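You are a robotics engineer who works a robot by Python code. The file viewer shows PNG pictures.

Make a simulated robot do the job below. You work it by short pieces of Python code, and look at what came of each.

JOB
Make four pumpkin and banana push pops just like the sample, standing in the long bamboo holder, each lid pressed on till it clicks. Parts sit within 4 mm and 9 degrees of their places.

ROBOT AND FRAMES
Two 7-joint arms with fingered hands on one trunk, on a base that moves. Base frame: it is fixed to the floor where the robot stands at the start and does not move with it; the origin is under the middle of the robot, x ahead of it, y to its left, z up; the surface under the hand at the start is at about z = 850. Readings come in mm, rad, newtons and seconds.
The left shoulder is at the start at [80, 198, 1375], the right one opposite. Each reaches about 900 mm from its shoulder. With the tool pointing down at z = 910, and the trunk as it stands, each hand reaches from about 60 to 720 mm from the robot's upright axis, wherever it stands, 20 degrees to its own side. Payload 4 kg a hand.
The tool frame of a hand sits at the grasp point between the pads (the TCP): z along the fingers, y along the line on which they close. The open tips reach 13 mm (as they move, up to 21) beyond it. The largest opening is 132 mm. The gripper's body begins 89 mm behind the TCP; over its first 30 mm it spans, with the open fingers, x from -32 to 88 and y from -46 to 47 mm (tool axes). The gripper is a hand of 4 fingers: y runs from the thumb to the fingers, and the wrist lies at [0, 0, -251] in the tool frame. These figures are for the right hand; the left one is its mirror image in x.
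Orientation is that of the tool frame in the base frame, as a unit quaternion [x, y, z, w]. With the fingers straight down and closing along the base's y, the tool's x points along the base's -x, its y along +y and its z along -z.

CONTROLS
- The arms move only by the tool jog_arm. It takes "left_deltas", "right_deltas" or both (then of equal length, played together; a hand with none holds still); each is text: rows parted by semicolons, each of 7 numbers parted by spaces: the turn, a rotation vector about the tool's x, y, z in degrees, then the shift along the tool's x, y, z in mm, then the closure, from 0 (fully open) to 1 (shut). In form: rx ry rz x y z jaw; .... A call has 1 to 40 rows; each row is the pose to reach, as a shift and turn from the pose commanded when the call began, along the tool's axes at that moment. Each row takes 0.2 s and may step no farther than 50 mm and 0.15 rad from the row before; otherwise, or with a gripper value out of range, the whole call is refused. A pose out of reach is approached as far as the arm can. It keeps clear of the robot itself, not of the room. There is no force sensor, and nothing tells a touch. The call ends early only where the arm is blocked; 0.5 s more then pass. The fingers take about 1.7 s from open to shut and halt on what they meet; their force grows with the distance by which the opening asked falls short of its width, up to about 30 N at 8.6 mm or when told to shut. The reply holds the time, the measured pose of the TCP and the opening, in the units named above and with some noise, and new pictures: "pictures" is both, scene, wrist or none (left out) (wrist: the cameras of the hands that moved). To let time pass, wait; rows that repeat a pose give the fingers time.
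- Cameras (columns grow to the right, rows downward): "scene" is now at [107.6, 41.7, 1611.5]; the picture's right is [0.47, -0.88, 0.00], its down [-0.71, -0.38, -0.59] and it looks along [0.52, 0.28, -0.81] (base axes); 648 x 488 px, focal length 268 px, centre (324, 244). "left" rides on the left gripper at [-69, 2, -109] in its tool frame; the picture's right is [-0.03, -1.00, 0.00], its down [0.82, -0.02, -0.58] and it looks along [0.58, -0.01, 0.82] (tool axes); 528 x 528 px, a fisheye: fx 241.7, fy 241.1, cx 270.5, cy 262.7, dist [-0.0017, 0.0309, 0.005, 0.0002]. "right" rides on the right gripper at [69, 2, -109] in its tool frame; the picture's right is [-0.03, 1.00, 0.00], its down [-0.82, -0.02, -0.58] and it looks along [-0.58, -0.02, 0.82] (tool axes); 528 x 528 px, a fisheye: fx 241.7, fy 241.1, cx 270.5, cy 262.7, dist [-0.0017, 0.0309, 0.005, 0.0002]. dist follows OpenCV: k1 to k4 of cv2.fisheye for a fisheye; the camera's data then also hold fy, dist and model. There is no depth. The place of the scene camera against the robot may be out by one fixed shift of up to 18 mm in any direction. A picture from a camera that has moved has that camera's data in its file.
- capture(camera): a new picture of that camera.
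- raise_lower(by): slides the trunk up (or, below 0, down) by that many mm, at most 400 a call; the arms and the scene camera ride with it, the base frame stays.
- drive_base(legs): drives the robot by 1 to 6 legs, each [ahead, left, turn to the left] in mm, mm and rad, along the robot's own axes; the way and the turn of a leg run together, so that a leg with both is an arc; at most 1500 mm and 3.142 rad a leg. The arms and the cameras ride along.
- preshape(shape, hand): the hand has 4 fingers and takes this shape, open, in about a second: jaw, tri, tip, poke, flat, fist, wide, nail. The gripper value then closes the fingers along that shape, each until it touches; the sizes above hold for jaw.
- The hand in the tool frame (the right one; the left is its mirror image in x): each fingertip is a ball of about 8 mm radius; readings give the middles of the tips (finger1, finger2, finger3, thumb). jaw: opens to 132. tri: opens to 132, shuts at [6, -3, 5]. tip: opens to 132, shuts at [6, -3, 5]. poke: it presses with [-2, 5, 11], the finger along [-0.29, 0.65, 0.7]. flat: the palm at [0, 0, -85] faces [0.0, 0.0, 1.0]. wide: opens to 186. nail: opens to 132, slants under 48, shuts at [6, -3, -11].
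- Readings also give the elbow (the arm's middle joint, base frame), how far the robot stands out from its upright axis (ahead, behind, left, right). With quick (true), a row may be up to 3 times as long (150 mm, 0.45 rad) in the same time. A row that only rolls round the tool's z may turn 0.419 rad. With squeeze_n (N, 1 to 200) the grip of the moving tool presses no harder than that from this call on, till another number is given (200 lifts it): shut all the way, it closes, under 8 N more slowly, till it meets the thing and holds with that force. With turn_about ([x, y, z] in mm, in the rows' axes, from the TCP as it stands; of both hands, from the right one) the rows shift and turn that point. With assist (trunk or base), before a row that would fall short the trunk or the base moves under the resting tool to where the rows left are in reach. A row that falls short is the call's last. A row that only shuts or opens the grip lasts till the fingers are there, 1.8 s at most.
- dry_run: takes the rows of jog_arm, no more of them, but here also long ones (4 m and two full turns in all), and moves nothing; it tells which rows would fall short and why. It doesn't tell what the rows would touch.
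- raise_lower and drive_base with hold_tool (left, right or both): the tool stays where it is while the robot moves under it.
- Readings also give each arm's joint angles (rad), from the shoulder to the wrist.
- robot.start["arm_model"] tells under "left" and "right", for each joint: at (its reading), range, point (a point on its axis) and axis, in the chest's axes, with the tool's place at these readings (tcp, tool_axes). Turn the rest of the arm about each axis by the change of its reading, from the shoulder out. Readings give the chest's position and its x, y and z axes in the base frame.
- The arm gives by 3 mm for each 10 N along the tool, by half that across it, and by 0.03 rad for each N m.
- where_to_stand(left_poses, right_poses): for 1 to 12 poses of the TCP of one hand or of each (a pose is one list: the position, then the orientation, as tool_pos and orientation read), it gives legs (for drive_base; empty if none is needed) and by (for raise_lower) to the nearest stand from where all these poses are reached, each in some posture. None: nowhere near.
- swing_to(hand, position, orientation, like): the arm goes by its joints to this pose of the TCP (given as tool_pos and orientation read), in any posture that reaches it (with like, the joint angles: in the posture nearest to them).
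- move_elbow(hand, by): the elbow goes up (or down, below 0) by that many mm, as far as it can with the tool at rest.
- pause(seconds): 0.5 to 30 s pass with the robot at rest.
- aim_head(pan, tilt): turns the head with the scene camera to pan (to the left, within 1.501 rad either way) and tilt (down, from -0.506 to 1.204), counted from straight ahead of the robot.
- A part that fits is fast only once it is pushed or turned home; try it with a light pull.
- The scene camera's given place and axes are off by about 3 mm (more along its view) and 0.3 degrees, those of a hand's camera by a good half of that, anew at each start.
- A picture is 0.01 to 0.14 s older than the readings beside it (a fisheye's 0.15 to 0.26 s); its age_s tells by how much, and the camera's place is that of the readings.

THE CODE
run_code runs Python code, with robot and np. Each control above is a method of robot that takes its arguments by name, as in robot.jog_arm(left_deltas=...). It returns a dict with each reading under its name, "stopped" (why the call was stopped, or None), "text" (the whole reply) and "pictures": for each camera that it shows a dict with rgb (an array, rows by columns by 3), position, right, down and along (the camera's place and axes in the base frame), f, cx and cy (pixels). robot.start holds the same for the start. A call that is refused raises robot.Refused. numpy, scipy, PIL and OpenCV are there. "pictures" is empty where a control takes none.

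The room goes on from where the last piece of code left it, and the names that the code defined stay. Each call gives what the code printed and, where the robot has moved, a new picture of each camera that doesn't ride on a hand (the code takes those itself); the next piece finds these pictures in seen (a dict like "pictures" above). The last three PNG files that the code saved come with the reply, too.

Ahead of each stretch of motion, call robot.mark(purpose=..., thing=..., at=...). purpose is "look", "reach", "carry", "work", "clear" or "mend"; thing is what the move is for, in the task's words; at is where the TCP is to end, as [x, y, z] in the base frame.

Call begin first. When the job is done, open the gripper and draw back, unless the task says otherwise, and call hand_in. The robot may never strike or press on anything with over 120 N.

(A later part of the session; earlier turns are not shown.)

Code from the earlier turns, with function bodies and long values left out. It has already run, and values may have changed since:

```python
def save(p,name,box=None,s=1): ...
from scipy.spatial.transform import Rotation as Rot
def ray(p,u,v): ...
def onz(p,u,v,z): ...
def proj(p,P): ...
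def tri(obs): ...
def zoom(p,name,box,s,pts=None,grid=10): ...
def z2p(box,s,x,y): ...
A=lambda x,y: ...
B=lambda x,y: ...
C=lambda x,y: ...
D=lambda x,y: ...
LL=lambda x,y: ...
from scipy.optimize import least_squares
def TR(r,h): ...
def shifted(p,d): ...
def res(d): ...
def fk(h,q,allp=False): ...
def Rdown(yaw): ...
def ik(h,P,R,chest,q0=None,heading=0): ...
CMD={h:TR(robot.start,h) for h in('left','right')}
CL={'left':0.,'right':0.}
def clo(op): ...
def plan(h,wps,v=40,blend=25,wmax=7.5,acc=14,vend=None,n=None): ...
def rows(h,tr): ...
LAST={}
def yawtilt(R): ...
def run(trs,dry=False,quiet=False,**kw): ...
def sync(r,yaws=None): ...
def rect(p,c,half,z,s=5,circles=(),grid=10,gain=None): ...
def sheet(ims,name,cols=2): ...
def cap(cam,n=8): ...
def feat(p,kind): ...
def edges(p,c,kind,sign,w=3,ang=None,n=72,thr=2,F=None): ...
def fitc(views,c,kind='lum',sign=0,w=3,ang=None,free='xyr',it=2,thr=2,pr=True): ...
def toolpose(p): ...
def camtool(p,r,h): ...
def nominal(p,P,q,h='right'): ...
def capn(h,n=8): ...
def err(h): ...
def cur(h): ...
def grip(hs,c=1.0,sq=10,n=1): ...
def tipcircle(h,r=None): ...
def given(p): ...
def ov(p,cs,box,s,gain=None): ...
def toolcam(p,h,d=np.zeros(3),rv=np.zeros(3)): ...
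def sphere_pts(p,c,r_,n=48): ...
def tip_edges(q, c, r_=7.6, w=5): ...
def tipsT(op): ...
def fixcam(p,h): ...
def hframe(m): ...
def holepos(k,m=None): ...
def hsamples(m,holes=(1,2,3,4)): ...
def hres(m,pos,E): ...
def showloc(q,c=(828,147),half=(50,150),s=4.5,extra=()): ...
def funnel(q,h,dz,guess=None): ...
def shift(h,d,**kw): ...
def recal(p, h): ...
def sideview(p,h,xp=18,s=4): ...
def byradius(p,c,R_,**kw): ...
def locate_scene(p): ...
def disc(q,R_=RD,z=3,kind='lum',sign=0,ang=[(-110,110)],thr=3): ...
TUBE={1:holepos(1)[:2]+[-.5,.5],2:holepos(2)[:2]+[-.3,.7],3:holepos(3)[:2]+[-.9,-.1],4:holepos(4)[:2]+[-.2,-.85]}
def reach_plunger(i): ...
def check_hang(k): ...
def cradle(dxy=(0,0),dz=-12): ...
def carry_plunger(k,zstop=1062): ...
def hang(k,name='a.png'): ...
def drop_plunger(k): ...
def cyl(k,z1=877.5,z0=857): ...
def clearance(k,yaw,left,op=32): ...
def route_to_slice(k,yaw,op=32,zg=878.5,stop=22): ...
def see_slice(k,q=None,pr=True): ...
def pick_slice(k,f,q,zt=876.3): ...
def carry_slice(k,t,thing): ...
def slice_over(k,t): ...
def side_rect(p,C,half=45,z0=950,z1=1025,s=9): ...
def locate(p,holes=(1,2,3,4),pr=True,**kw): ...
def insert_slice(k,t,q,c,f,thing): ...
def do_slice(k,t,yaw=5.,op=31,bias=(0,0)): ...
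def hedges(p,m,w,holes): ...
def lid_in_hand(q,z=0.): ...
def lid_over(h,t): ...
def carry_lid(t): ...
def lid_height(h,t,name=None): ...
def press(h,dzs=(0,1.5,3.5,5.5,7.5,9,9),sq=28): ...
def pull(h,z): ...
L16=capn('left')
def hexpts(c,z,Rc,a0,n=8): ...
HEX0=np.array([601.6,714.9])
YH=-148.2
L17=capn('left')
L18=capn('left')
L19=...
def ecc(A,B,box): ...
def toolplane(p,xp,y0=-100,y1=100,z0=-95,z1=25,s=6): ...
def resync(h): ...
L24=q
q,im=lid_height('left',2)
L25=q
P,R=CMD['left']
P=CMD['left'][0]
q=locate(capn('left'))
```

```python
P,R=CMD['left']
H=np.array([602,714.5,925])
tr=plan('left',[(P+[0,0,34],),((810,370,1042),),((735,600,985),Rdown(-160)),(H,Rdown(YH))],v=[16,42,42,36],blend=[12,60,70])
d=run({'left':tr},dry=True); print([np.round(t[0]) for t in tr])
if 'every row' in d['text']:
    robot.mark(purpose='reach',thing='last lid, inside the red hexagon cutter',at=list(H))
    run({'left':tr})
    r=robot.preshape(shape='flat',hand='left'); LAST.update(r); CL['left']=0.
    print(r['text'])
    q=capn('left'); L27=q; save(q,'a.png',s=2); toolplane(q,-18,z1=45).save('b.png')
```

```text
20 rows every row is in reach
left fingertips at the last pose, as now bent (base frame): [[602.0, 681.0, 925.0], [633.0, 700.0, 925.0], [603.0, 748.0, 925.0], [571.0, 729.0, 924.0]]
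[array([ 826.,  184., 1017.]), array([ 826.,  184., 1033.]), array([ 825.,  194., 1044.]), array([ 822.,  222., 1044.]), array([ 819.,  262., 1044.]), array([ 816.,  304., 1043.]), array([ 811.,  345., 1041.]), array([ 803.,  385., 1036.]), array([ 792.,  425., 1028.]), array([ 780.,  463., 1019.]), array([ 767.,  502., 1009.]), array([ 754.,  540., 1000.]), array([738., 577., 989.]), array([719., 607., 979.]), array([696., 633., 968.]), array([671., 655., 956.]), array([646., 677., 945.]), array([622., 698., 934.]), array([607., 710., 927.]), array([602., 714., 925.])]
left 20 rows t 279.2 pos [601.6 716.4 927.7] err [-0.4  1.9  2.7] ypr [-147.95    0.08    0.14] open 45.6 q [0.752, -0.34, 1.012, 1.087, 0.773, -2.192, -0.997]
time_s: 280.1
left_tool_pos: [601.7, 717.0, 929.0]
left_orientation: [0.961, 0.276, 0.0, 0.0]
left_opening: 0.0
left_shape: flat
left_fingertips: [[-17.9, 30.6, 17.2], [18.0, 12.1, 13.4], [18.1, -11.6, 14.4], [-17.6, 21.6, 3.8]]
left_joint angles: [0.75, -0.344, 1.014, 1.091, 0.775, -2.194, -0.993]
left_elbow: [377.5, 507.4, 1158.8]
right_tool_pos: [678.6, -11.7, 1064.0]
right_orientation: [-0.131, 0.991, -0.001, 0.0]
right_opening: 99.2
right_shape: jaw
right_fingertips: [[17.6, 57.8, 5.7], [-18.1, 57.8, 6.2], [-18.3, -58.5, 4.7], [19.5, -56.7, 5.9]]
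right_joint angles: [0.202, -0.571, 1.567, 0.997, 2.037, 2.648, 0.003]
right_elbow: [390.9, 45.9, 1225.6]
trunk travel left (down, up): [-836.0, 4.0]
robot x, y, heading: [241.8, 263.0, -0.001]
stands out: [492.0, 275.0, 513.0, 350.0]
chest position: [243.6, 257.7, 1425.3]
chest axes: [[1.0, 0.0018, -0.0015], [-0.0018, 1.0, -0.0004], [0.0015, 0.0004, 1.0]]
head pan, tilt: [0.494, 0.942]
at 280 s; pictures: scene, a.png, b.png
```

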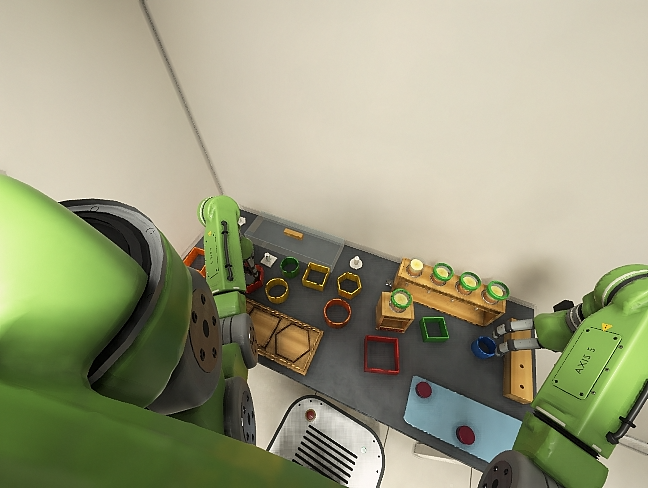

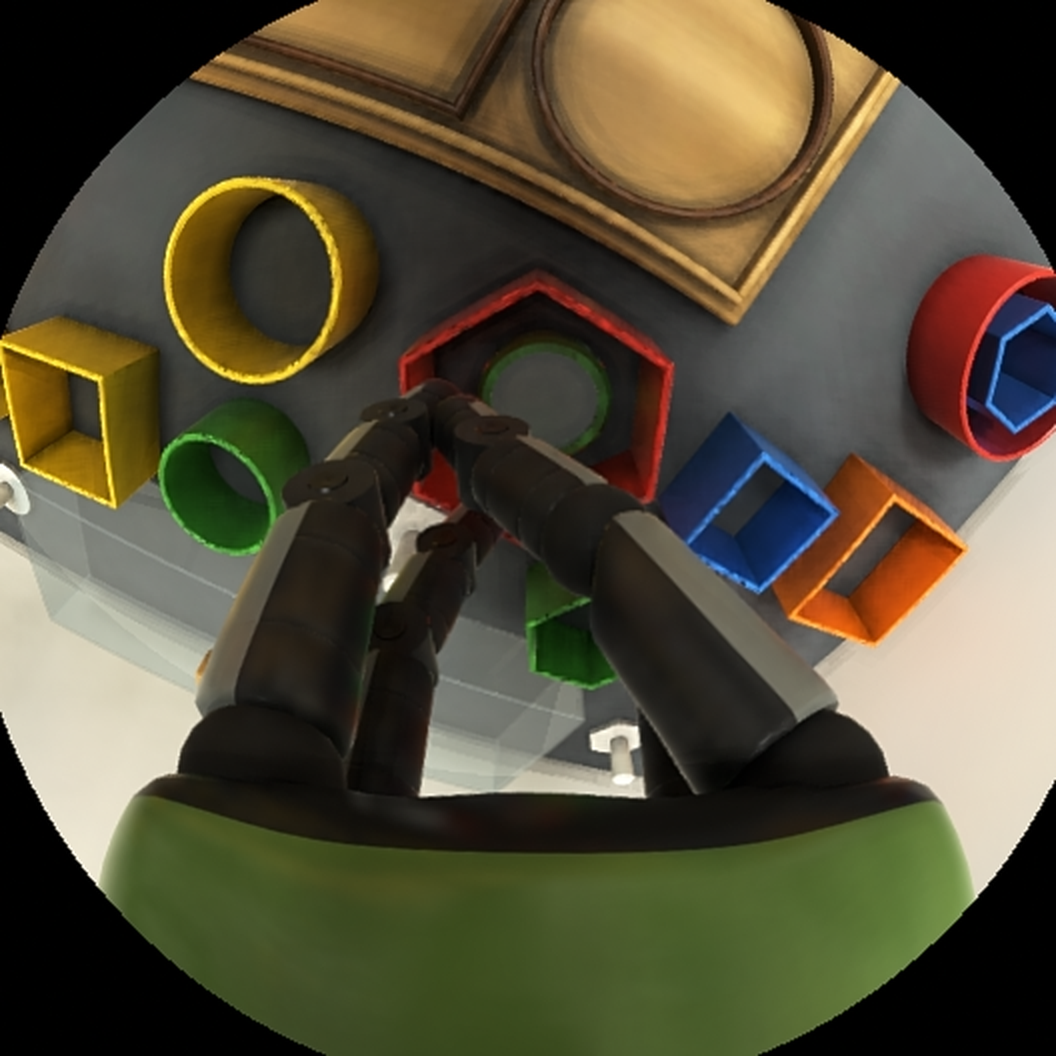

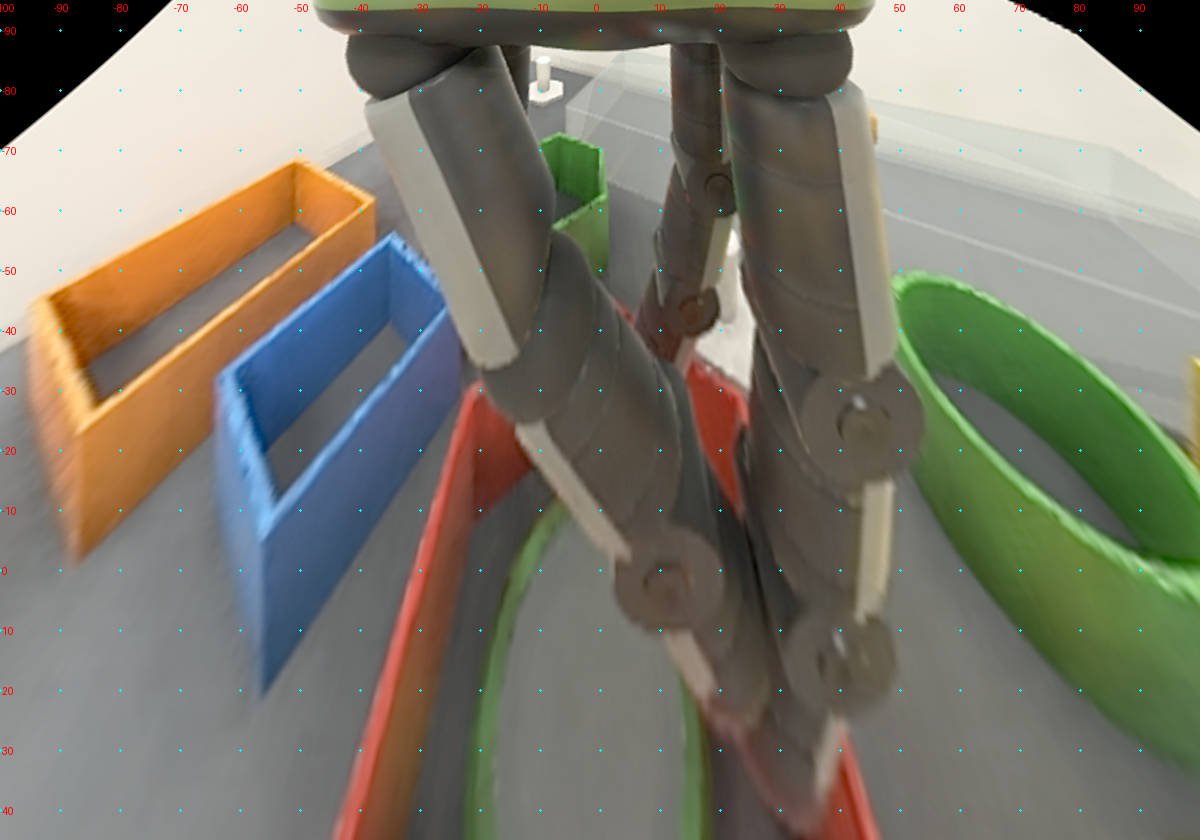

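```python
robot.mark(purpose='reach',thing='last lid, inside the red hexagon cutter',at=list(CMD['left'][0]))
r=robot.preshape(shape='wide',hand='left'); LAST.update(r); CL['left']=0.
print(r['left_opening'],r['left_fingertips'],r['left_tool_pos'])
q=capn('left'); L28=q; save(q,'a.png',s=2)
sheet([toolplane(q,-27.5,y0=-125,y1=125,z1=25,s=6),toolplane(q,9,y0=-125,y1=125,z1=25,s=6)],'b.png',cols=1)
```

```text
147.1 [[-17.3, 100.1, -11.8], [18.4, 94.7, -6.5], [18.2, -99.9, -11.2], [-18.0, -93.9, -7.2]] [601.7, 717.0, 929.1]
at 281 s; pictures: scene, a.png, b.png
```

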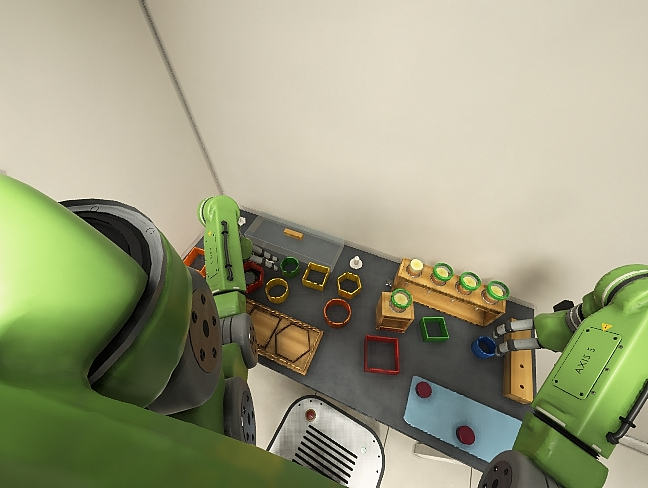

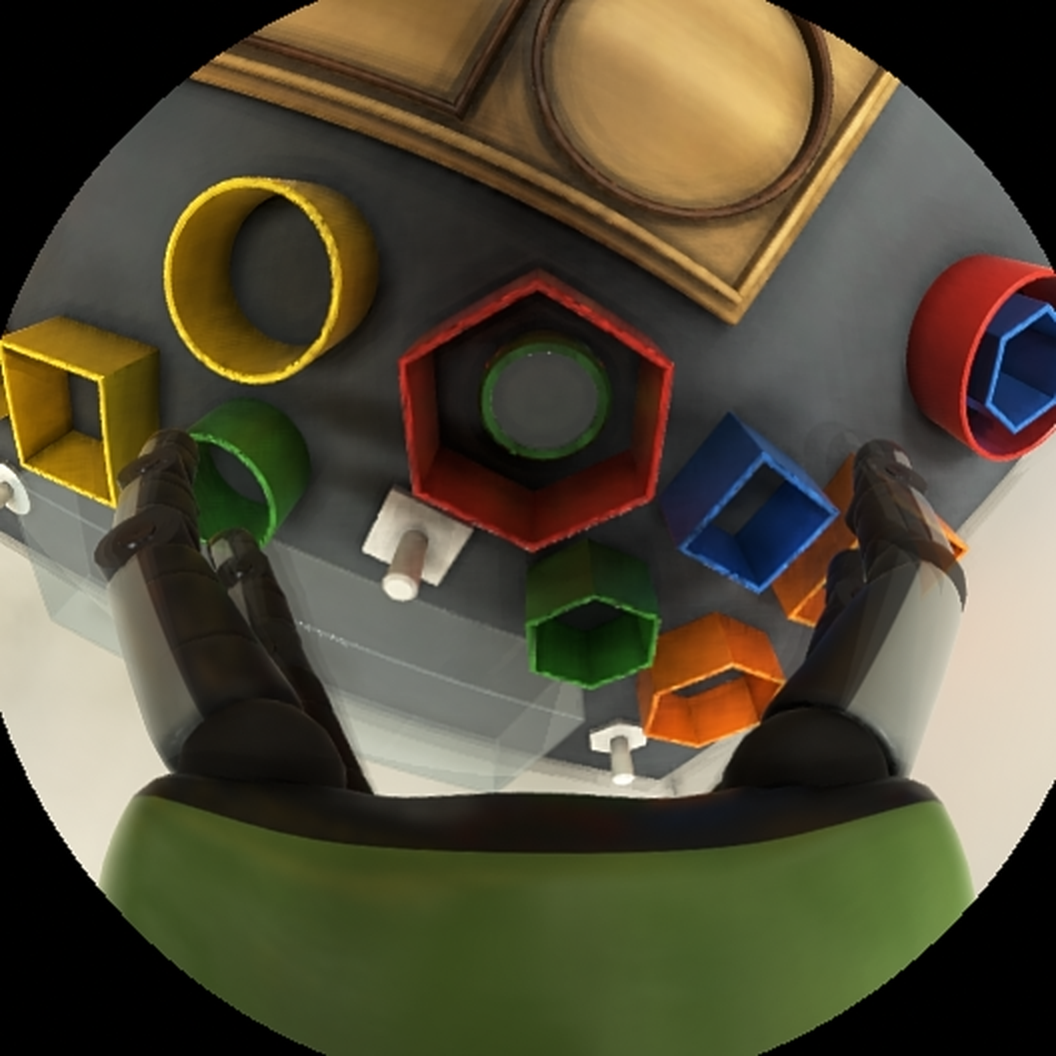

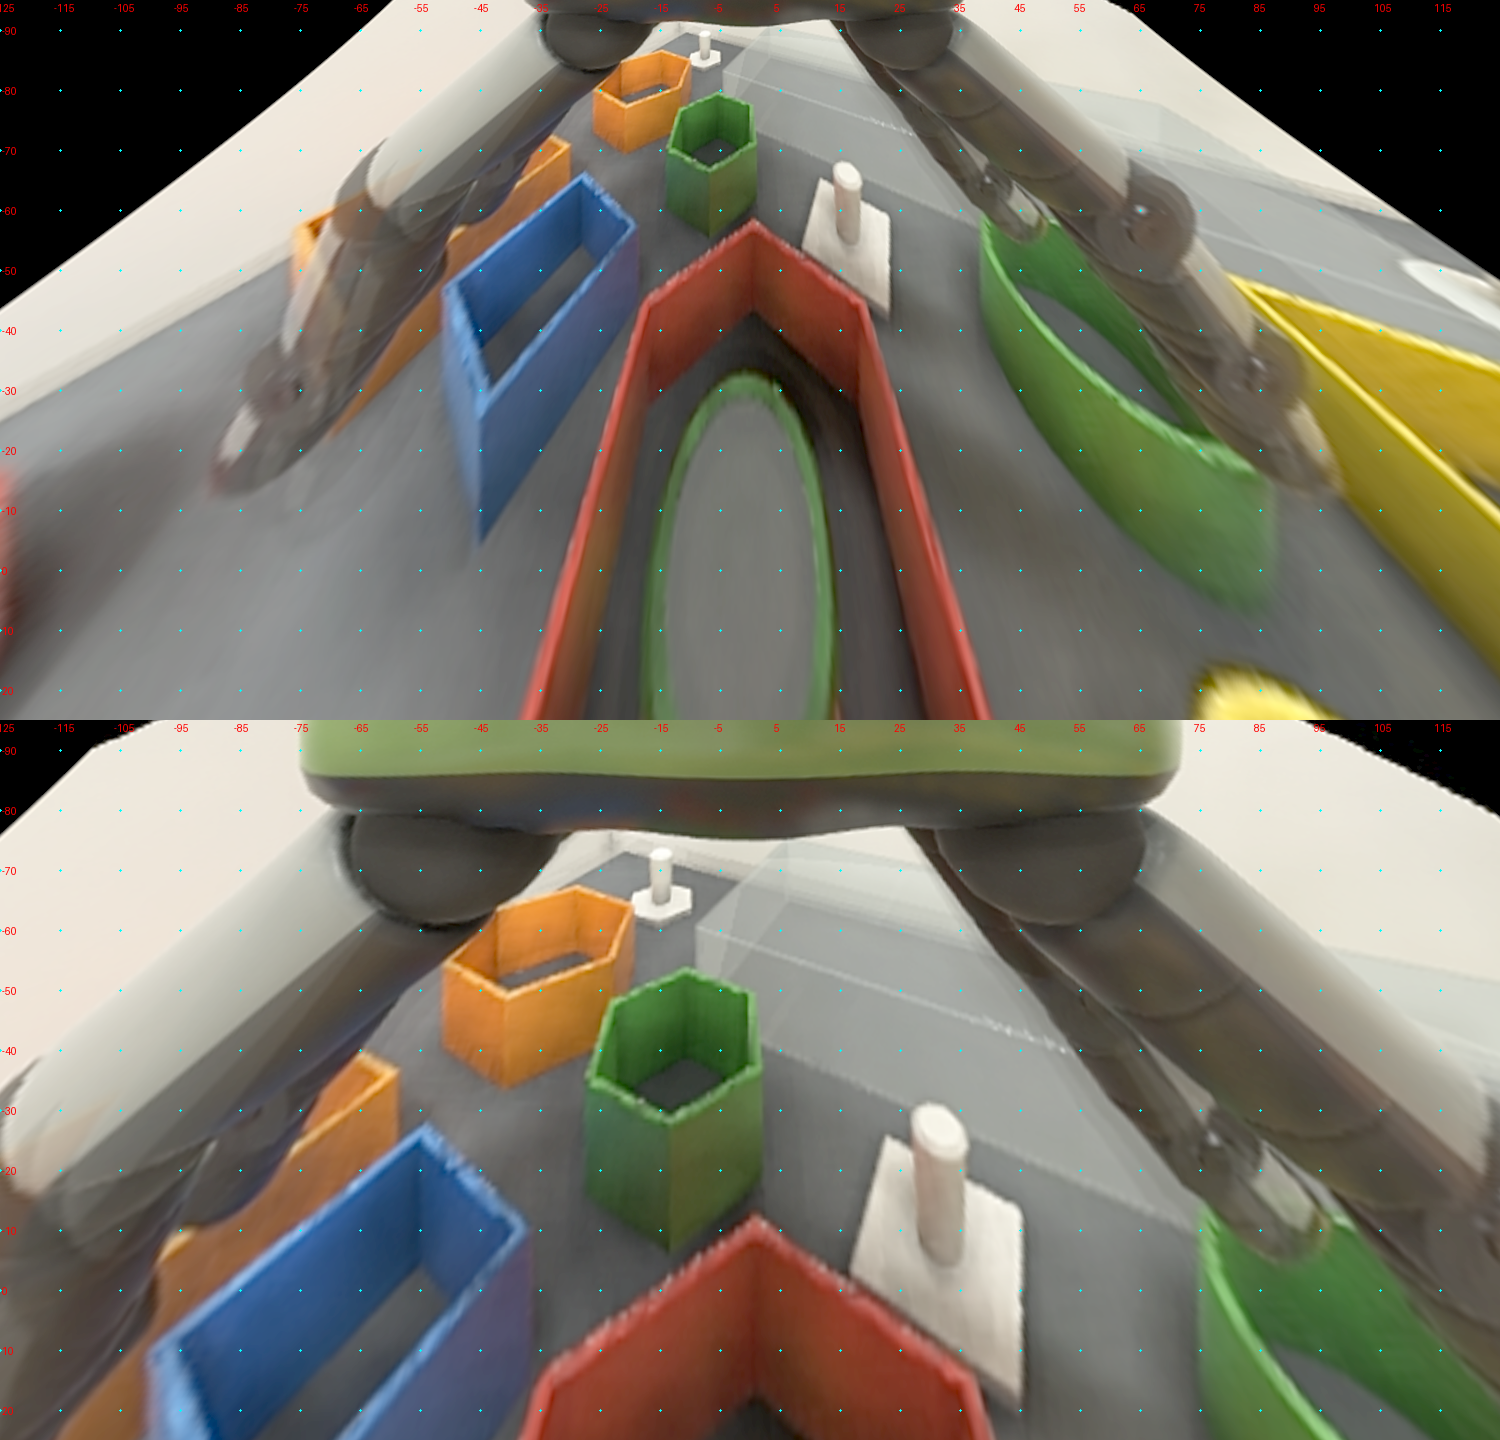

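```python
r=robot.capture(camera='left'); print([k for k in r if k!='pictures']); print(r['text'][:600])
for k in r:
    if k.startswith('left_'): LAST[k]=r[k]
q=capn('left'); L28=q
sheet([toolplane(q,-27.5,y0=0,y1=125,z1=25,s=7),toolplane(q,9,y0=0,y1=125,z1=25,s=7)],'b.png',cols=2)
```

```text
['stopped', 'text', 'taken']
taken
at 281 s; pictures: b.png
```

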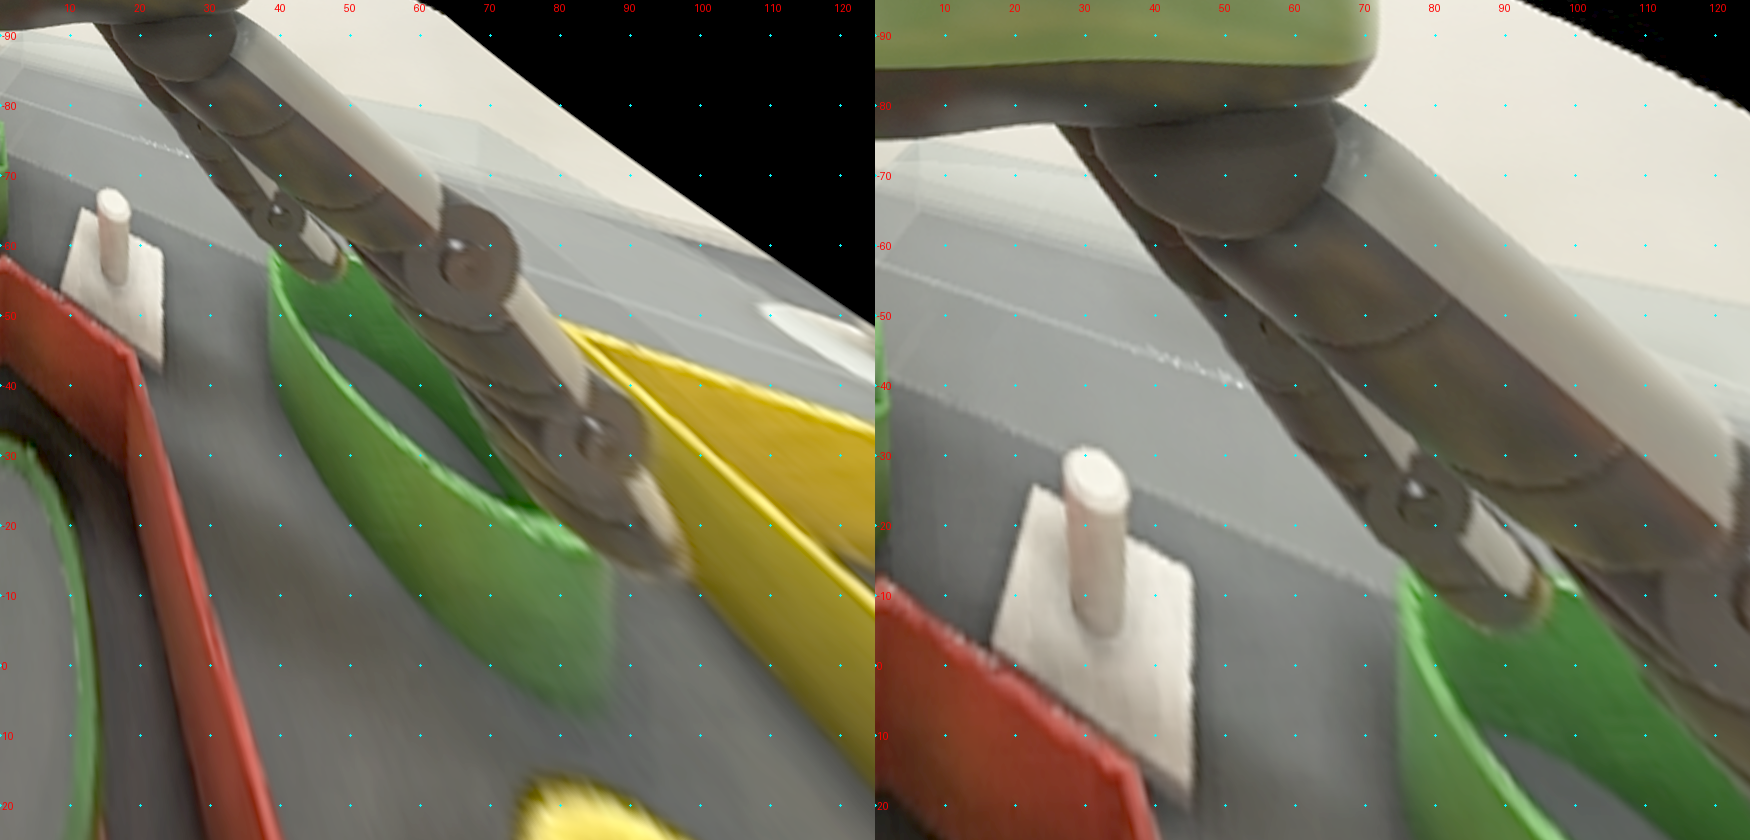

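```python
from scipy.ndimage import map_coordinates
def hexedges(p,c,z,ap,a0,w=3.5,sides=range(6),mode='ridge'):
    out=[]; im=p['rgb'].astype(float); red=im[...,0]-0.5*(im[...,1]+im[...,2])
    for k in sides:
        a=np.radians(a0+60*k); n=np.array([np.cos(a),np.sin(a),0]); t=np.array([-n[1],n[0],0])
        for s in np.linspace(-18,18,13):
            ds=np.arange(-w,w+.01,.1); X=np.r_[c,z]+n*(ap+ds[:,None])+t*s
            uv=proj(p,X); v=map_coordinates(im[...,0],[uv[:,1],uv[:,0]],order=3); rd=map_coordinates(red,[uv[:,1],uv[:,0]],order=1)
            i=np.argmax(v*(rd>25))
            if rd[i]<40 or v[i]-max(v[0],v[-1])<15: continue
            h=(v[i]+max(v[0],v[-1]))/2; lo=i; hi=i
            while lo>0 and v[lo]>h: lo-=1
            while hi<len(v)-1 and v[hi]>h: hi+=1
            m=(lo+hi)//2; out.append((k,uv[m],(hi-lo)*.1))
    return out
def hexfit(p,c,z=890.,ap=41.,a0=1.8,free='xya',pr=True):
    v=dict(x=c[0],y=c[1],z=z,a=ap,t=a0)
    for it in range(3):
        E=hexedges(p,(v['x'],v['y']),v['z'],v['a'],v['t'],w=4.5 if it==0 else 3)
        D=np.array([ray(p,*e[1]) for e in E]); K=np.array([e[0] for e in E])
        def f(u):
            vv=dict(v); vv.update(zip(free,u)); Q=p['position']+D*((vv['z']-p['position'][2])/D[:,2:3]); a=np.radians(vv['t']+60*K)
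            return (Q[:,0]-vv['x'])*np.cos(a)+(Q[:,1]-vv['y'])*np.sin(a)-vv['a']
        o=least_squares(f,[v[k] for k in free],loss='cauchy',f_scale=.3); v.update(zip(free,o.x))
    if pr: print({k:round(float(x),2) for k,x in v.items()},'n',len(E),np.bincount(K,minlength=6),'mad %.2f'%np.median(np.abs(o.fun)),'width %.2f'%np.median([e[2] for e in E]))
    return v
for p in (L16,L17,L18,L28,L19):
    v=hexfit(p,HEX0,free='xyat')
    if p is not L19:
        w=fitc([p],(598.7,718.5,863.5,20.3),'green',1,w=3,pr=False); print('  lid',w,'rel',w[:2]-[v['x'],v['y']],'tcp',p['tcp'])
```

```text
{'x': 601.03, 'y': 715.23, 'z': 890.0, 'a': 42.13, 't': 1.96} n 77 [13 12 13 13 13 13] mad 0.17 width 2.70
  lid [599.18 717.99 863.5   20.21] rel [-1.85  2.76] tcp [616.7 721.8 958.9]
{'x': 600.3, 'y': 713.3, 'z': 890.0, 'a': 41.25, 't': 2.17} n 70 [ 8 11 13 13 13 12] mad 0.20 width 2.30
  lid [598.77 716.46 863.5   20.01] rel [-1.53  3.16] tcp [602.2 712.8 883.2]
{'x': 600.58, 'y': 715.24, 'z': 890.0, 'a': 41.76, 't': 1.76} n 71 [ 7 13 13 13 13 12] mad 0.19 width 2.30
  lid [598.78 718.26 863.5   20.23] rel [-1.8   3.02] tcp [602.  714.  883.8]
{'x': 601.53, 'y': 715.55, 'z': 890.0, 'a': 42.04, 't': 2.12} n 78 [13 13 13 13 13 13] mad 0.12 width 2.70
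  lid [599.71 718.51 863.5   20.21] rel [-1.82  2.96] tcp [601.7 717.  929.1]
{'x': 596.97, 'y': 713.7, 'z': 890.0, 'a': 41.51, 't': 2.02} n 68 [ 9 12 13 13 13  8] mad 0.14 width 3.00
at 281 s; pictures: none, as the robot has not moved
```

```python
HC=np.array([601.4,715.5]); YH=-148.0
eu=np.array([np.cos(np.radians(-58)),np.sin(np.radians(-58)),0]); el=Rdown(YH)[:,0]; AP=40.7
def W(u,z,l=0.,C=None): 
    C=HC if C is None else C
    return np.r_[C,850.]+eu*(u-AP)+el*l+[0,0,z]
def ulz(X,C=None):
    d=np.asarray(X)-W(0,0,0,C); return np.stack([d@eu,d@el,d[...,2]],-1)
def Rroll(roll,yaw=None,pitch=0): return Rdown(YH if yaw is None else yaw)@Rot.from_euler('XY',[roll,pitch],degrees=True).as_matrix()
def tipsW(h='left'):
    P,R=TR(LAST,h); return P+np.array(LAST[h+'_fingertips'])@R.T
OFF=np.array([0.3,-2.3,-3.8])   # cmd - reading here
R=Rroll(20); T=W(68,54)-R@[0,87,0]+OFF
print(T,el,eu)
tr=plan('left',[(T,R,0.15)],v=14,acc=8)
d=run({'left':tr},dry=True)
if 'every row' in d['text']:
    robot.mark(purpose='reach',thing='last lid, inside the red hexagon cutter',at=list(T))
    run({'left':tr})
    print(LAST['left_fingertips']); q=capn('left'); L29=q
    v=hexfit(q,HC,a0=2.); C=np.array([v['x'],v['y']]); print(ulz(tipsW(),C))
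    save(q,'a.png',s=2)
    sheet([toolplane(q,-27.5,y0=0,y1=125,z1=25,s=7),toolplane(q,9,y0=0,y1=125,z1=25,s=7)],'b.png',cols=2)
```

```text
[572.84 759.38 929.96] [0.85 0.53 0.  ] [ 0.53 -0.85  0.  ]
8 rows every row is in reach
left fingertips at the last pose, as now bent (base frame): [[610.0, 668.0, 910.0], [638.0, 690.0, 908.0], [540.0, 847.0, 980.0], [510.0, 826.0, 980.0]]
left 8 rows t 283.9 pos [574.9 759.2 934.4] err [ 2.06 -0.18  4.44] ypr [-148.2     0.13  -20.2 ] open 158.6 q [0.658, -0.332, 0.932, 1.157, 0.372, -2.114, -1.007]
[[-17.9, 86.5, -3.5], [17.2, 86.6, -3.4], [18.2, -86.8, -2.5], [-18.3, -87.0, -3.0]]
{'x': 601.97, 'y': 714.43, 'z': 890.0, 'a': 42.18, 't': 2.0} n 58 [ 5 13 13 13 13  1] mad 0.12 width 2.65
[[ 70.72 -17.35  57.78]
 [ 70.9   17.75  57.73]
 [-92.14  19.17 116.76]
 [-92.28 -17.33 117.22]]
at 284 s; pictures: scene, a.png, b.png
```

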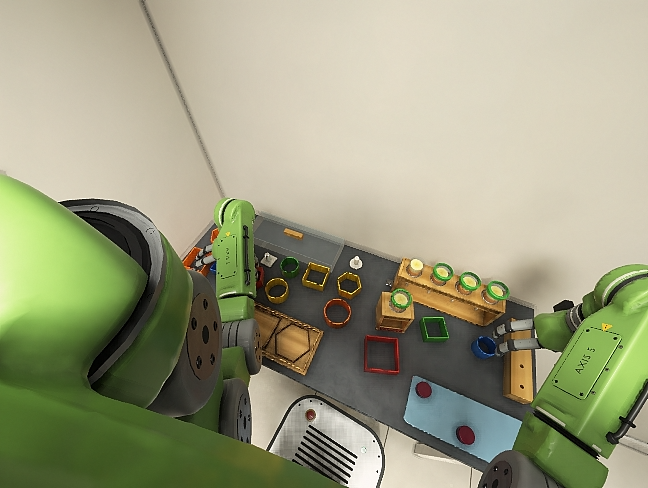

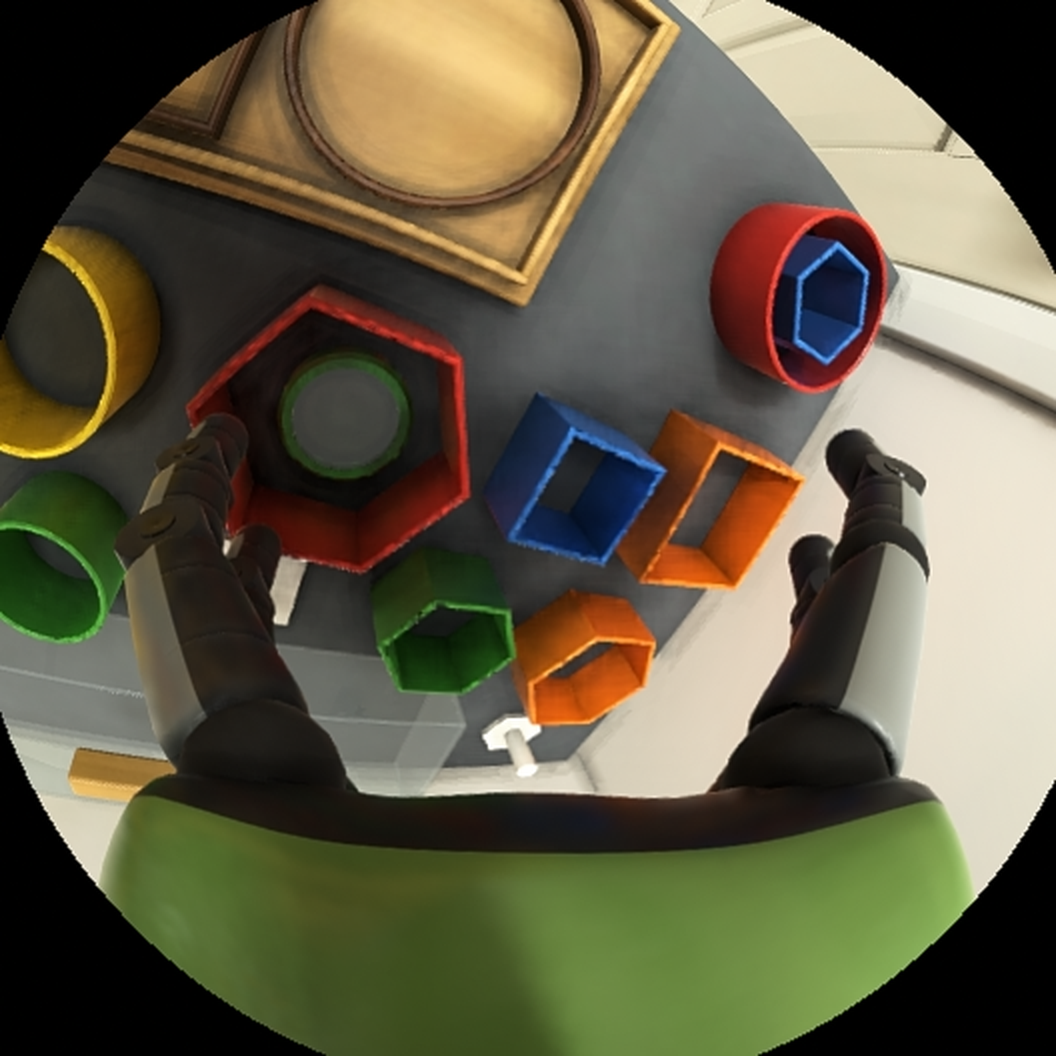

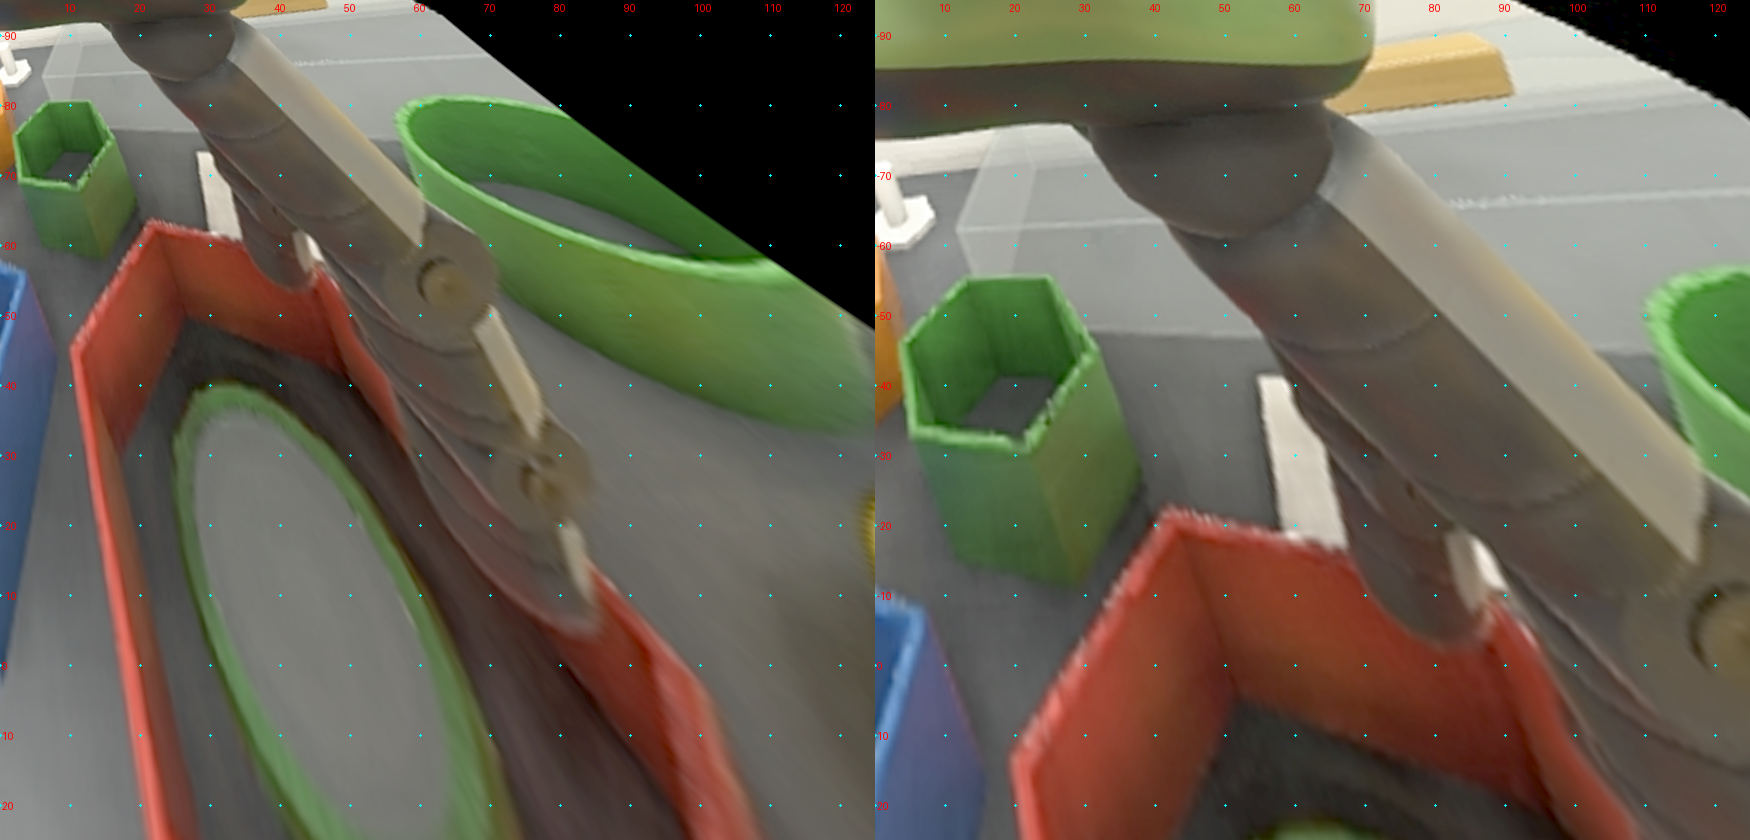

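```python
def tipmove(ds,**kw):
    P=CMD['left'][0]
    return plan('left',[(P+eu*d[0]+el*d[1]+[0,0,d[2]],)+tuple(d[3:]) for d in ds],**kw)
def look(name='a.png',lid=True,box=(60,130,260,310),s=5):
    q=capn('left'); v=hexfit(q,HC,a0=2.); C=np.array([v['x'],v['y']]); q['C']=C
    print('tips',ulz(tipsW(),C).round(1).tolist(),'tool',LAST['left_fingertips'])
    qq=dict(q); qq['rgb']=(255*(q['rgb']/255.)**.6).astype(np.uint8); zoom(qq,name,box,s)
    return q
tr=tipmove([(-2.8,-.2,-12),(-2.8,-.2,-48.5)],v=[8,9],blend=5,acc=6)
robot.mark(purpose='reach',thing='last lid, inside the red hexagon cutter',at=list(tr[-1][0]))
run({'left':tr})
q=look(); L30=q
w=fitc([q],(*(q['C']+[-1.8,3]),863,20.3),'green',1,w=3); print(ulz(w[:3],q['C']))
```

```text
left 8 rows t 285.9 pos [572.1 763.5 885.3] err [0.91 1.85 3.84] ypr [-148.17   -0.01  -20.12] open 158.6 q [0.667, -0.283, 0.817, 1.101, 0.281, -1.939, -1.068]
{'x': 600.39, 'y': 716.04, 'z': 890.0, 'a': 41.42, 't': 2.0} n 58 [ 7 13 13 13 12  0] mad 0.13 width 2.50
tips [[67.8, -17.0, 8.8], [68.0, 18.1, 8.7], [-95.1, 19.6, 67.5], [-95.3, -16.9, 68.1]] tool [[-17.9, 86.5, -3.5], [17.2, 86.6, -3.4], [18.2, -86.8, -2.5], [-18.3, -87.0, -3.0]]
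fit [598.96 719.45 863.    19.97] n 72 mad 0.08
[37.05  0.6  13.  ]
at 286 s; pictures: scene, a.png
```

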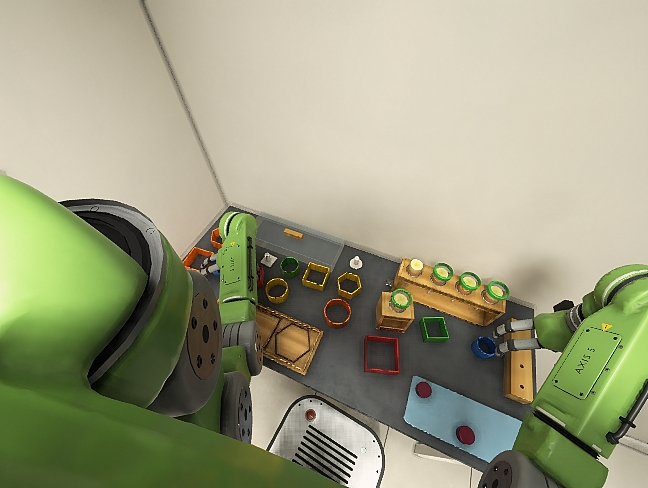

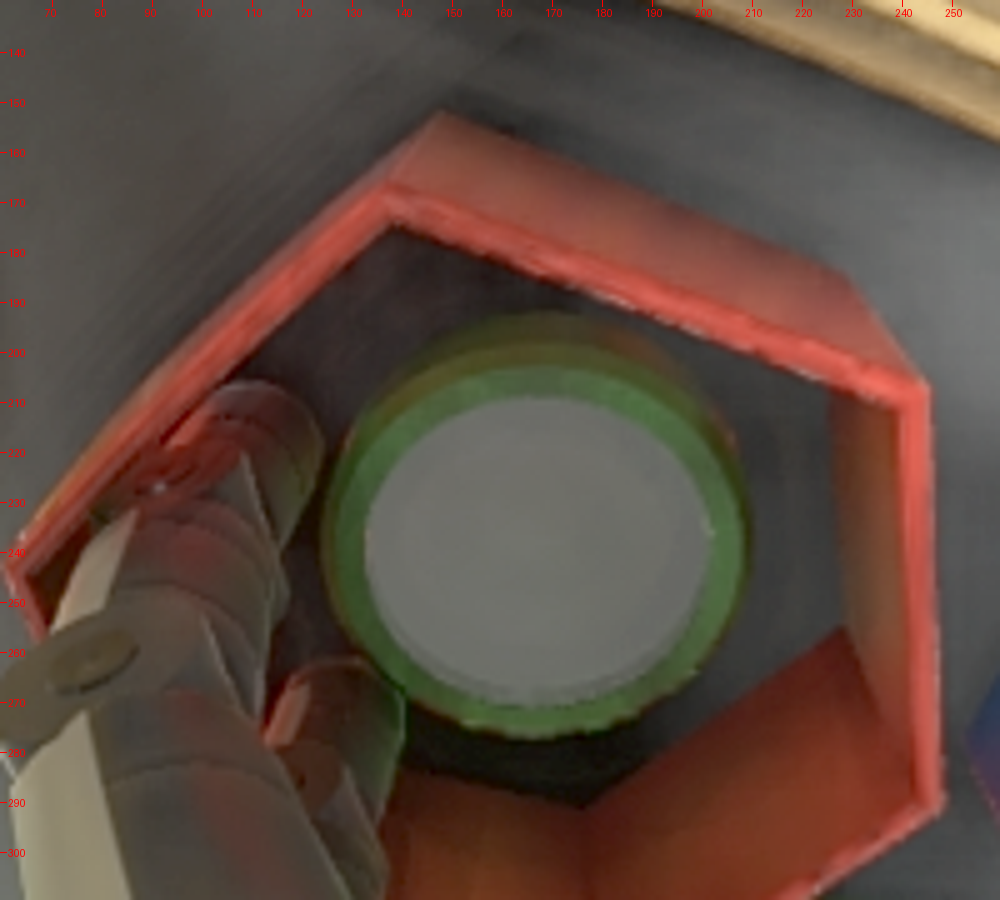

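```python
tr=tipmove([(-3,-.3,-1.0),(-18,-.3,-1.2)],v=5,blend=2,acc=4)
robot.mark(purpose='work',thing='slide the last lid against the cutter wall',at=list(tr[-1][0]))
run({'left':tr},squeeze_n=12)
q=look(); L31=q
w=fitc([q],(*(q['C']-eu[:2]*15.5),862.5,20.2),'green',1,w=3); print(ulz(w[:3],q['C']))
```

```text
left 5 rows t 287.3 pos [561.2 777.7 883.7] err [-0.2   0.95  3.44] ypr [-148.29    0.02  -19.88] open 159.1 q [0.716, -0.271, 0.805, 1.098, 0.274, -1.913, -1.127]
{'x': 599.57, 'y': 717.14, 'z': 890.0, 'a': 41.88, 't': 2.0} n 61 [ 1 13 13 13 13  8] mad 0.18 width 2.70
tips [[54.1, -18.8, 7.0], [53.0, 16.6, 7.0], [-111.7, 18.1, 65.6], [-111.9, -18.4, 66.1]] tool [[-17.9, 89.2, -3.9], [17.5, 88.0, -3.4], [18.2, -86.8, -2.5], [-18.3, -87.0, -3.0]]
fit [590.93 729.12 862.5   20.38] n 61 mad 0.11
[25.96 -0.97 12.5 ]
at 287 s; pictures: scene, a.png
```

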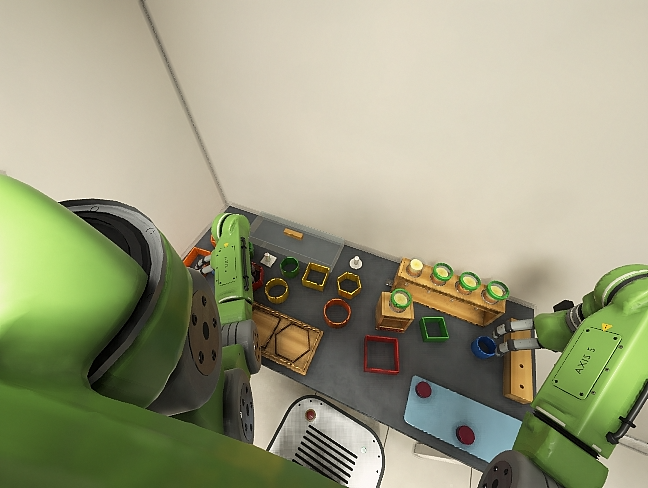

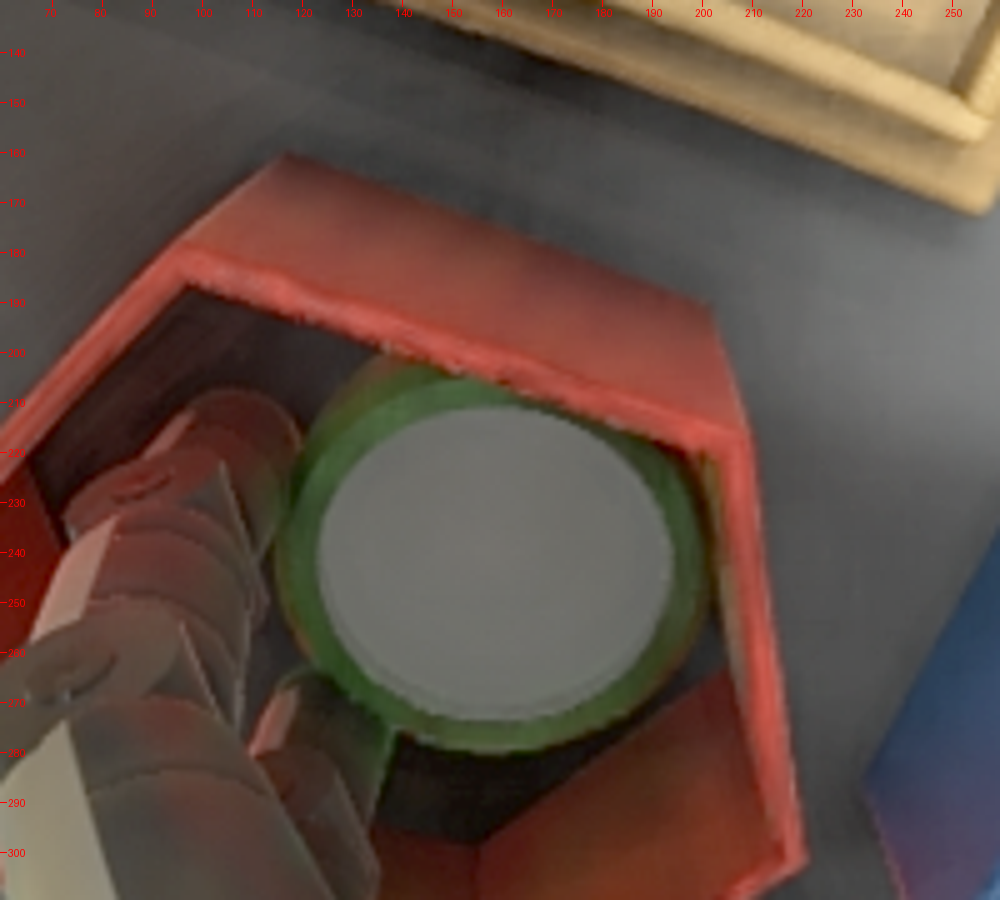

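```python
P0=CMD['left'][0].copy(); N0=np.array([51.3,7.5])
def arc(th,D=50.3):
    t=np.radians(th); s=7.5-6.5*t; B=max(11*np.sin(t),13.5*np.sin(t)-2.4*np.cos(t))
    return np.array([B+D*np.cos(t)-s*np.sin(t),D*np.sin(t)+s*np.cos(t)])
def nom(uz,l=0.): return P0+eu*(uz[0]-N0[0])+[0,0,uz[1]-N0[1]]+el*l
tr=plan('left',[(nom(arc(th),.5),) for th in (4,15,25,35,45)],v=4.5,blend=4,acc=3)
robot.mark(purpose='work',thing='tip the last lid up on edge against the cutter wall',at=list(tr[-1][0]))
run({'left':tr})
q=look(box=(50,130,250,310)); L32=q
```

```text
left 9 rows t 289.3 pos [559.1 784.7 915.8] err [ 2.35 -0.44  5.78] ypr [-148.08    0.1   -19.62] open 159.0 q [0.742, -0.297, 0.878, 1.131, 0.332, -2.009, -1.127]
{'x': 602.85, 'y': 718.12, 'z': 890.0, 'a': 42.89, 't': 2.0} n 58 [ 0 13 13 13 13  6] mad 0.18 width 2.60
tips [[43.0, -19.9, 39.8], [44.3, 16.2, 39.5], [-119.8, 16.4, 97.3], [-119.9, -20.1, 97.8]] tool [[-18.0, 85.9, -3.1], [18.1, 87.2, -3.1], [18.2, -86.8, -2.5], [-18.3, -87.0, -3.0]]
at 289 s; pictures: scene, a.png
```

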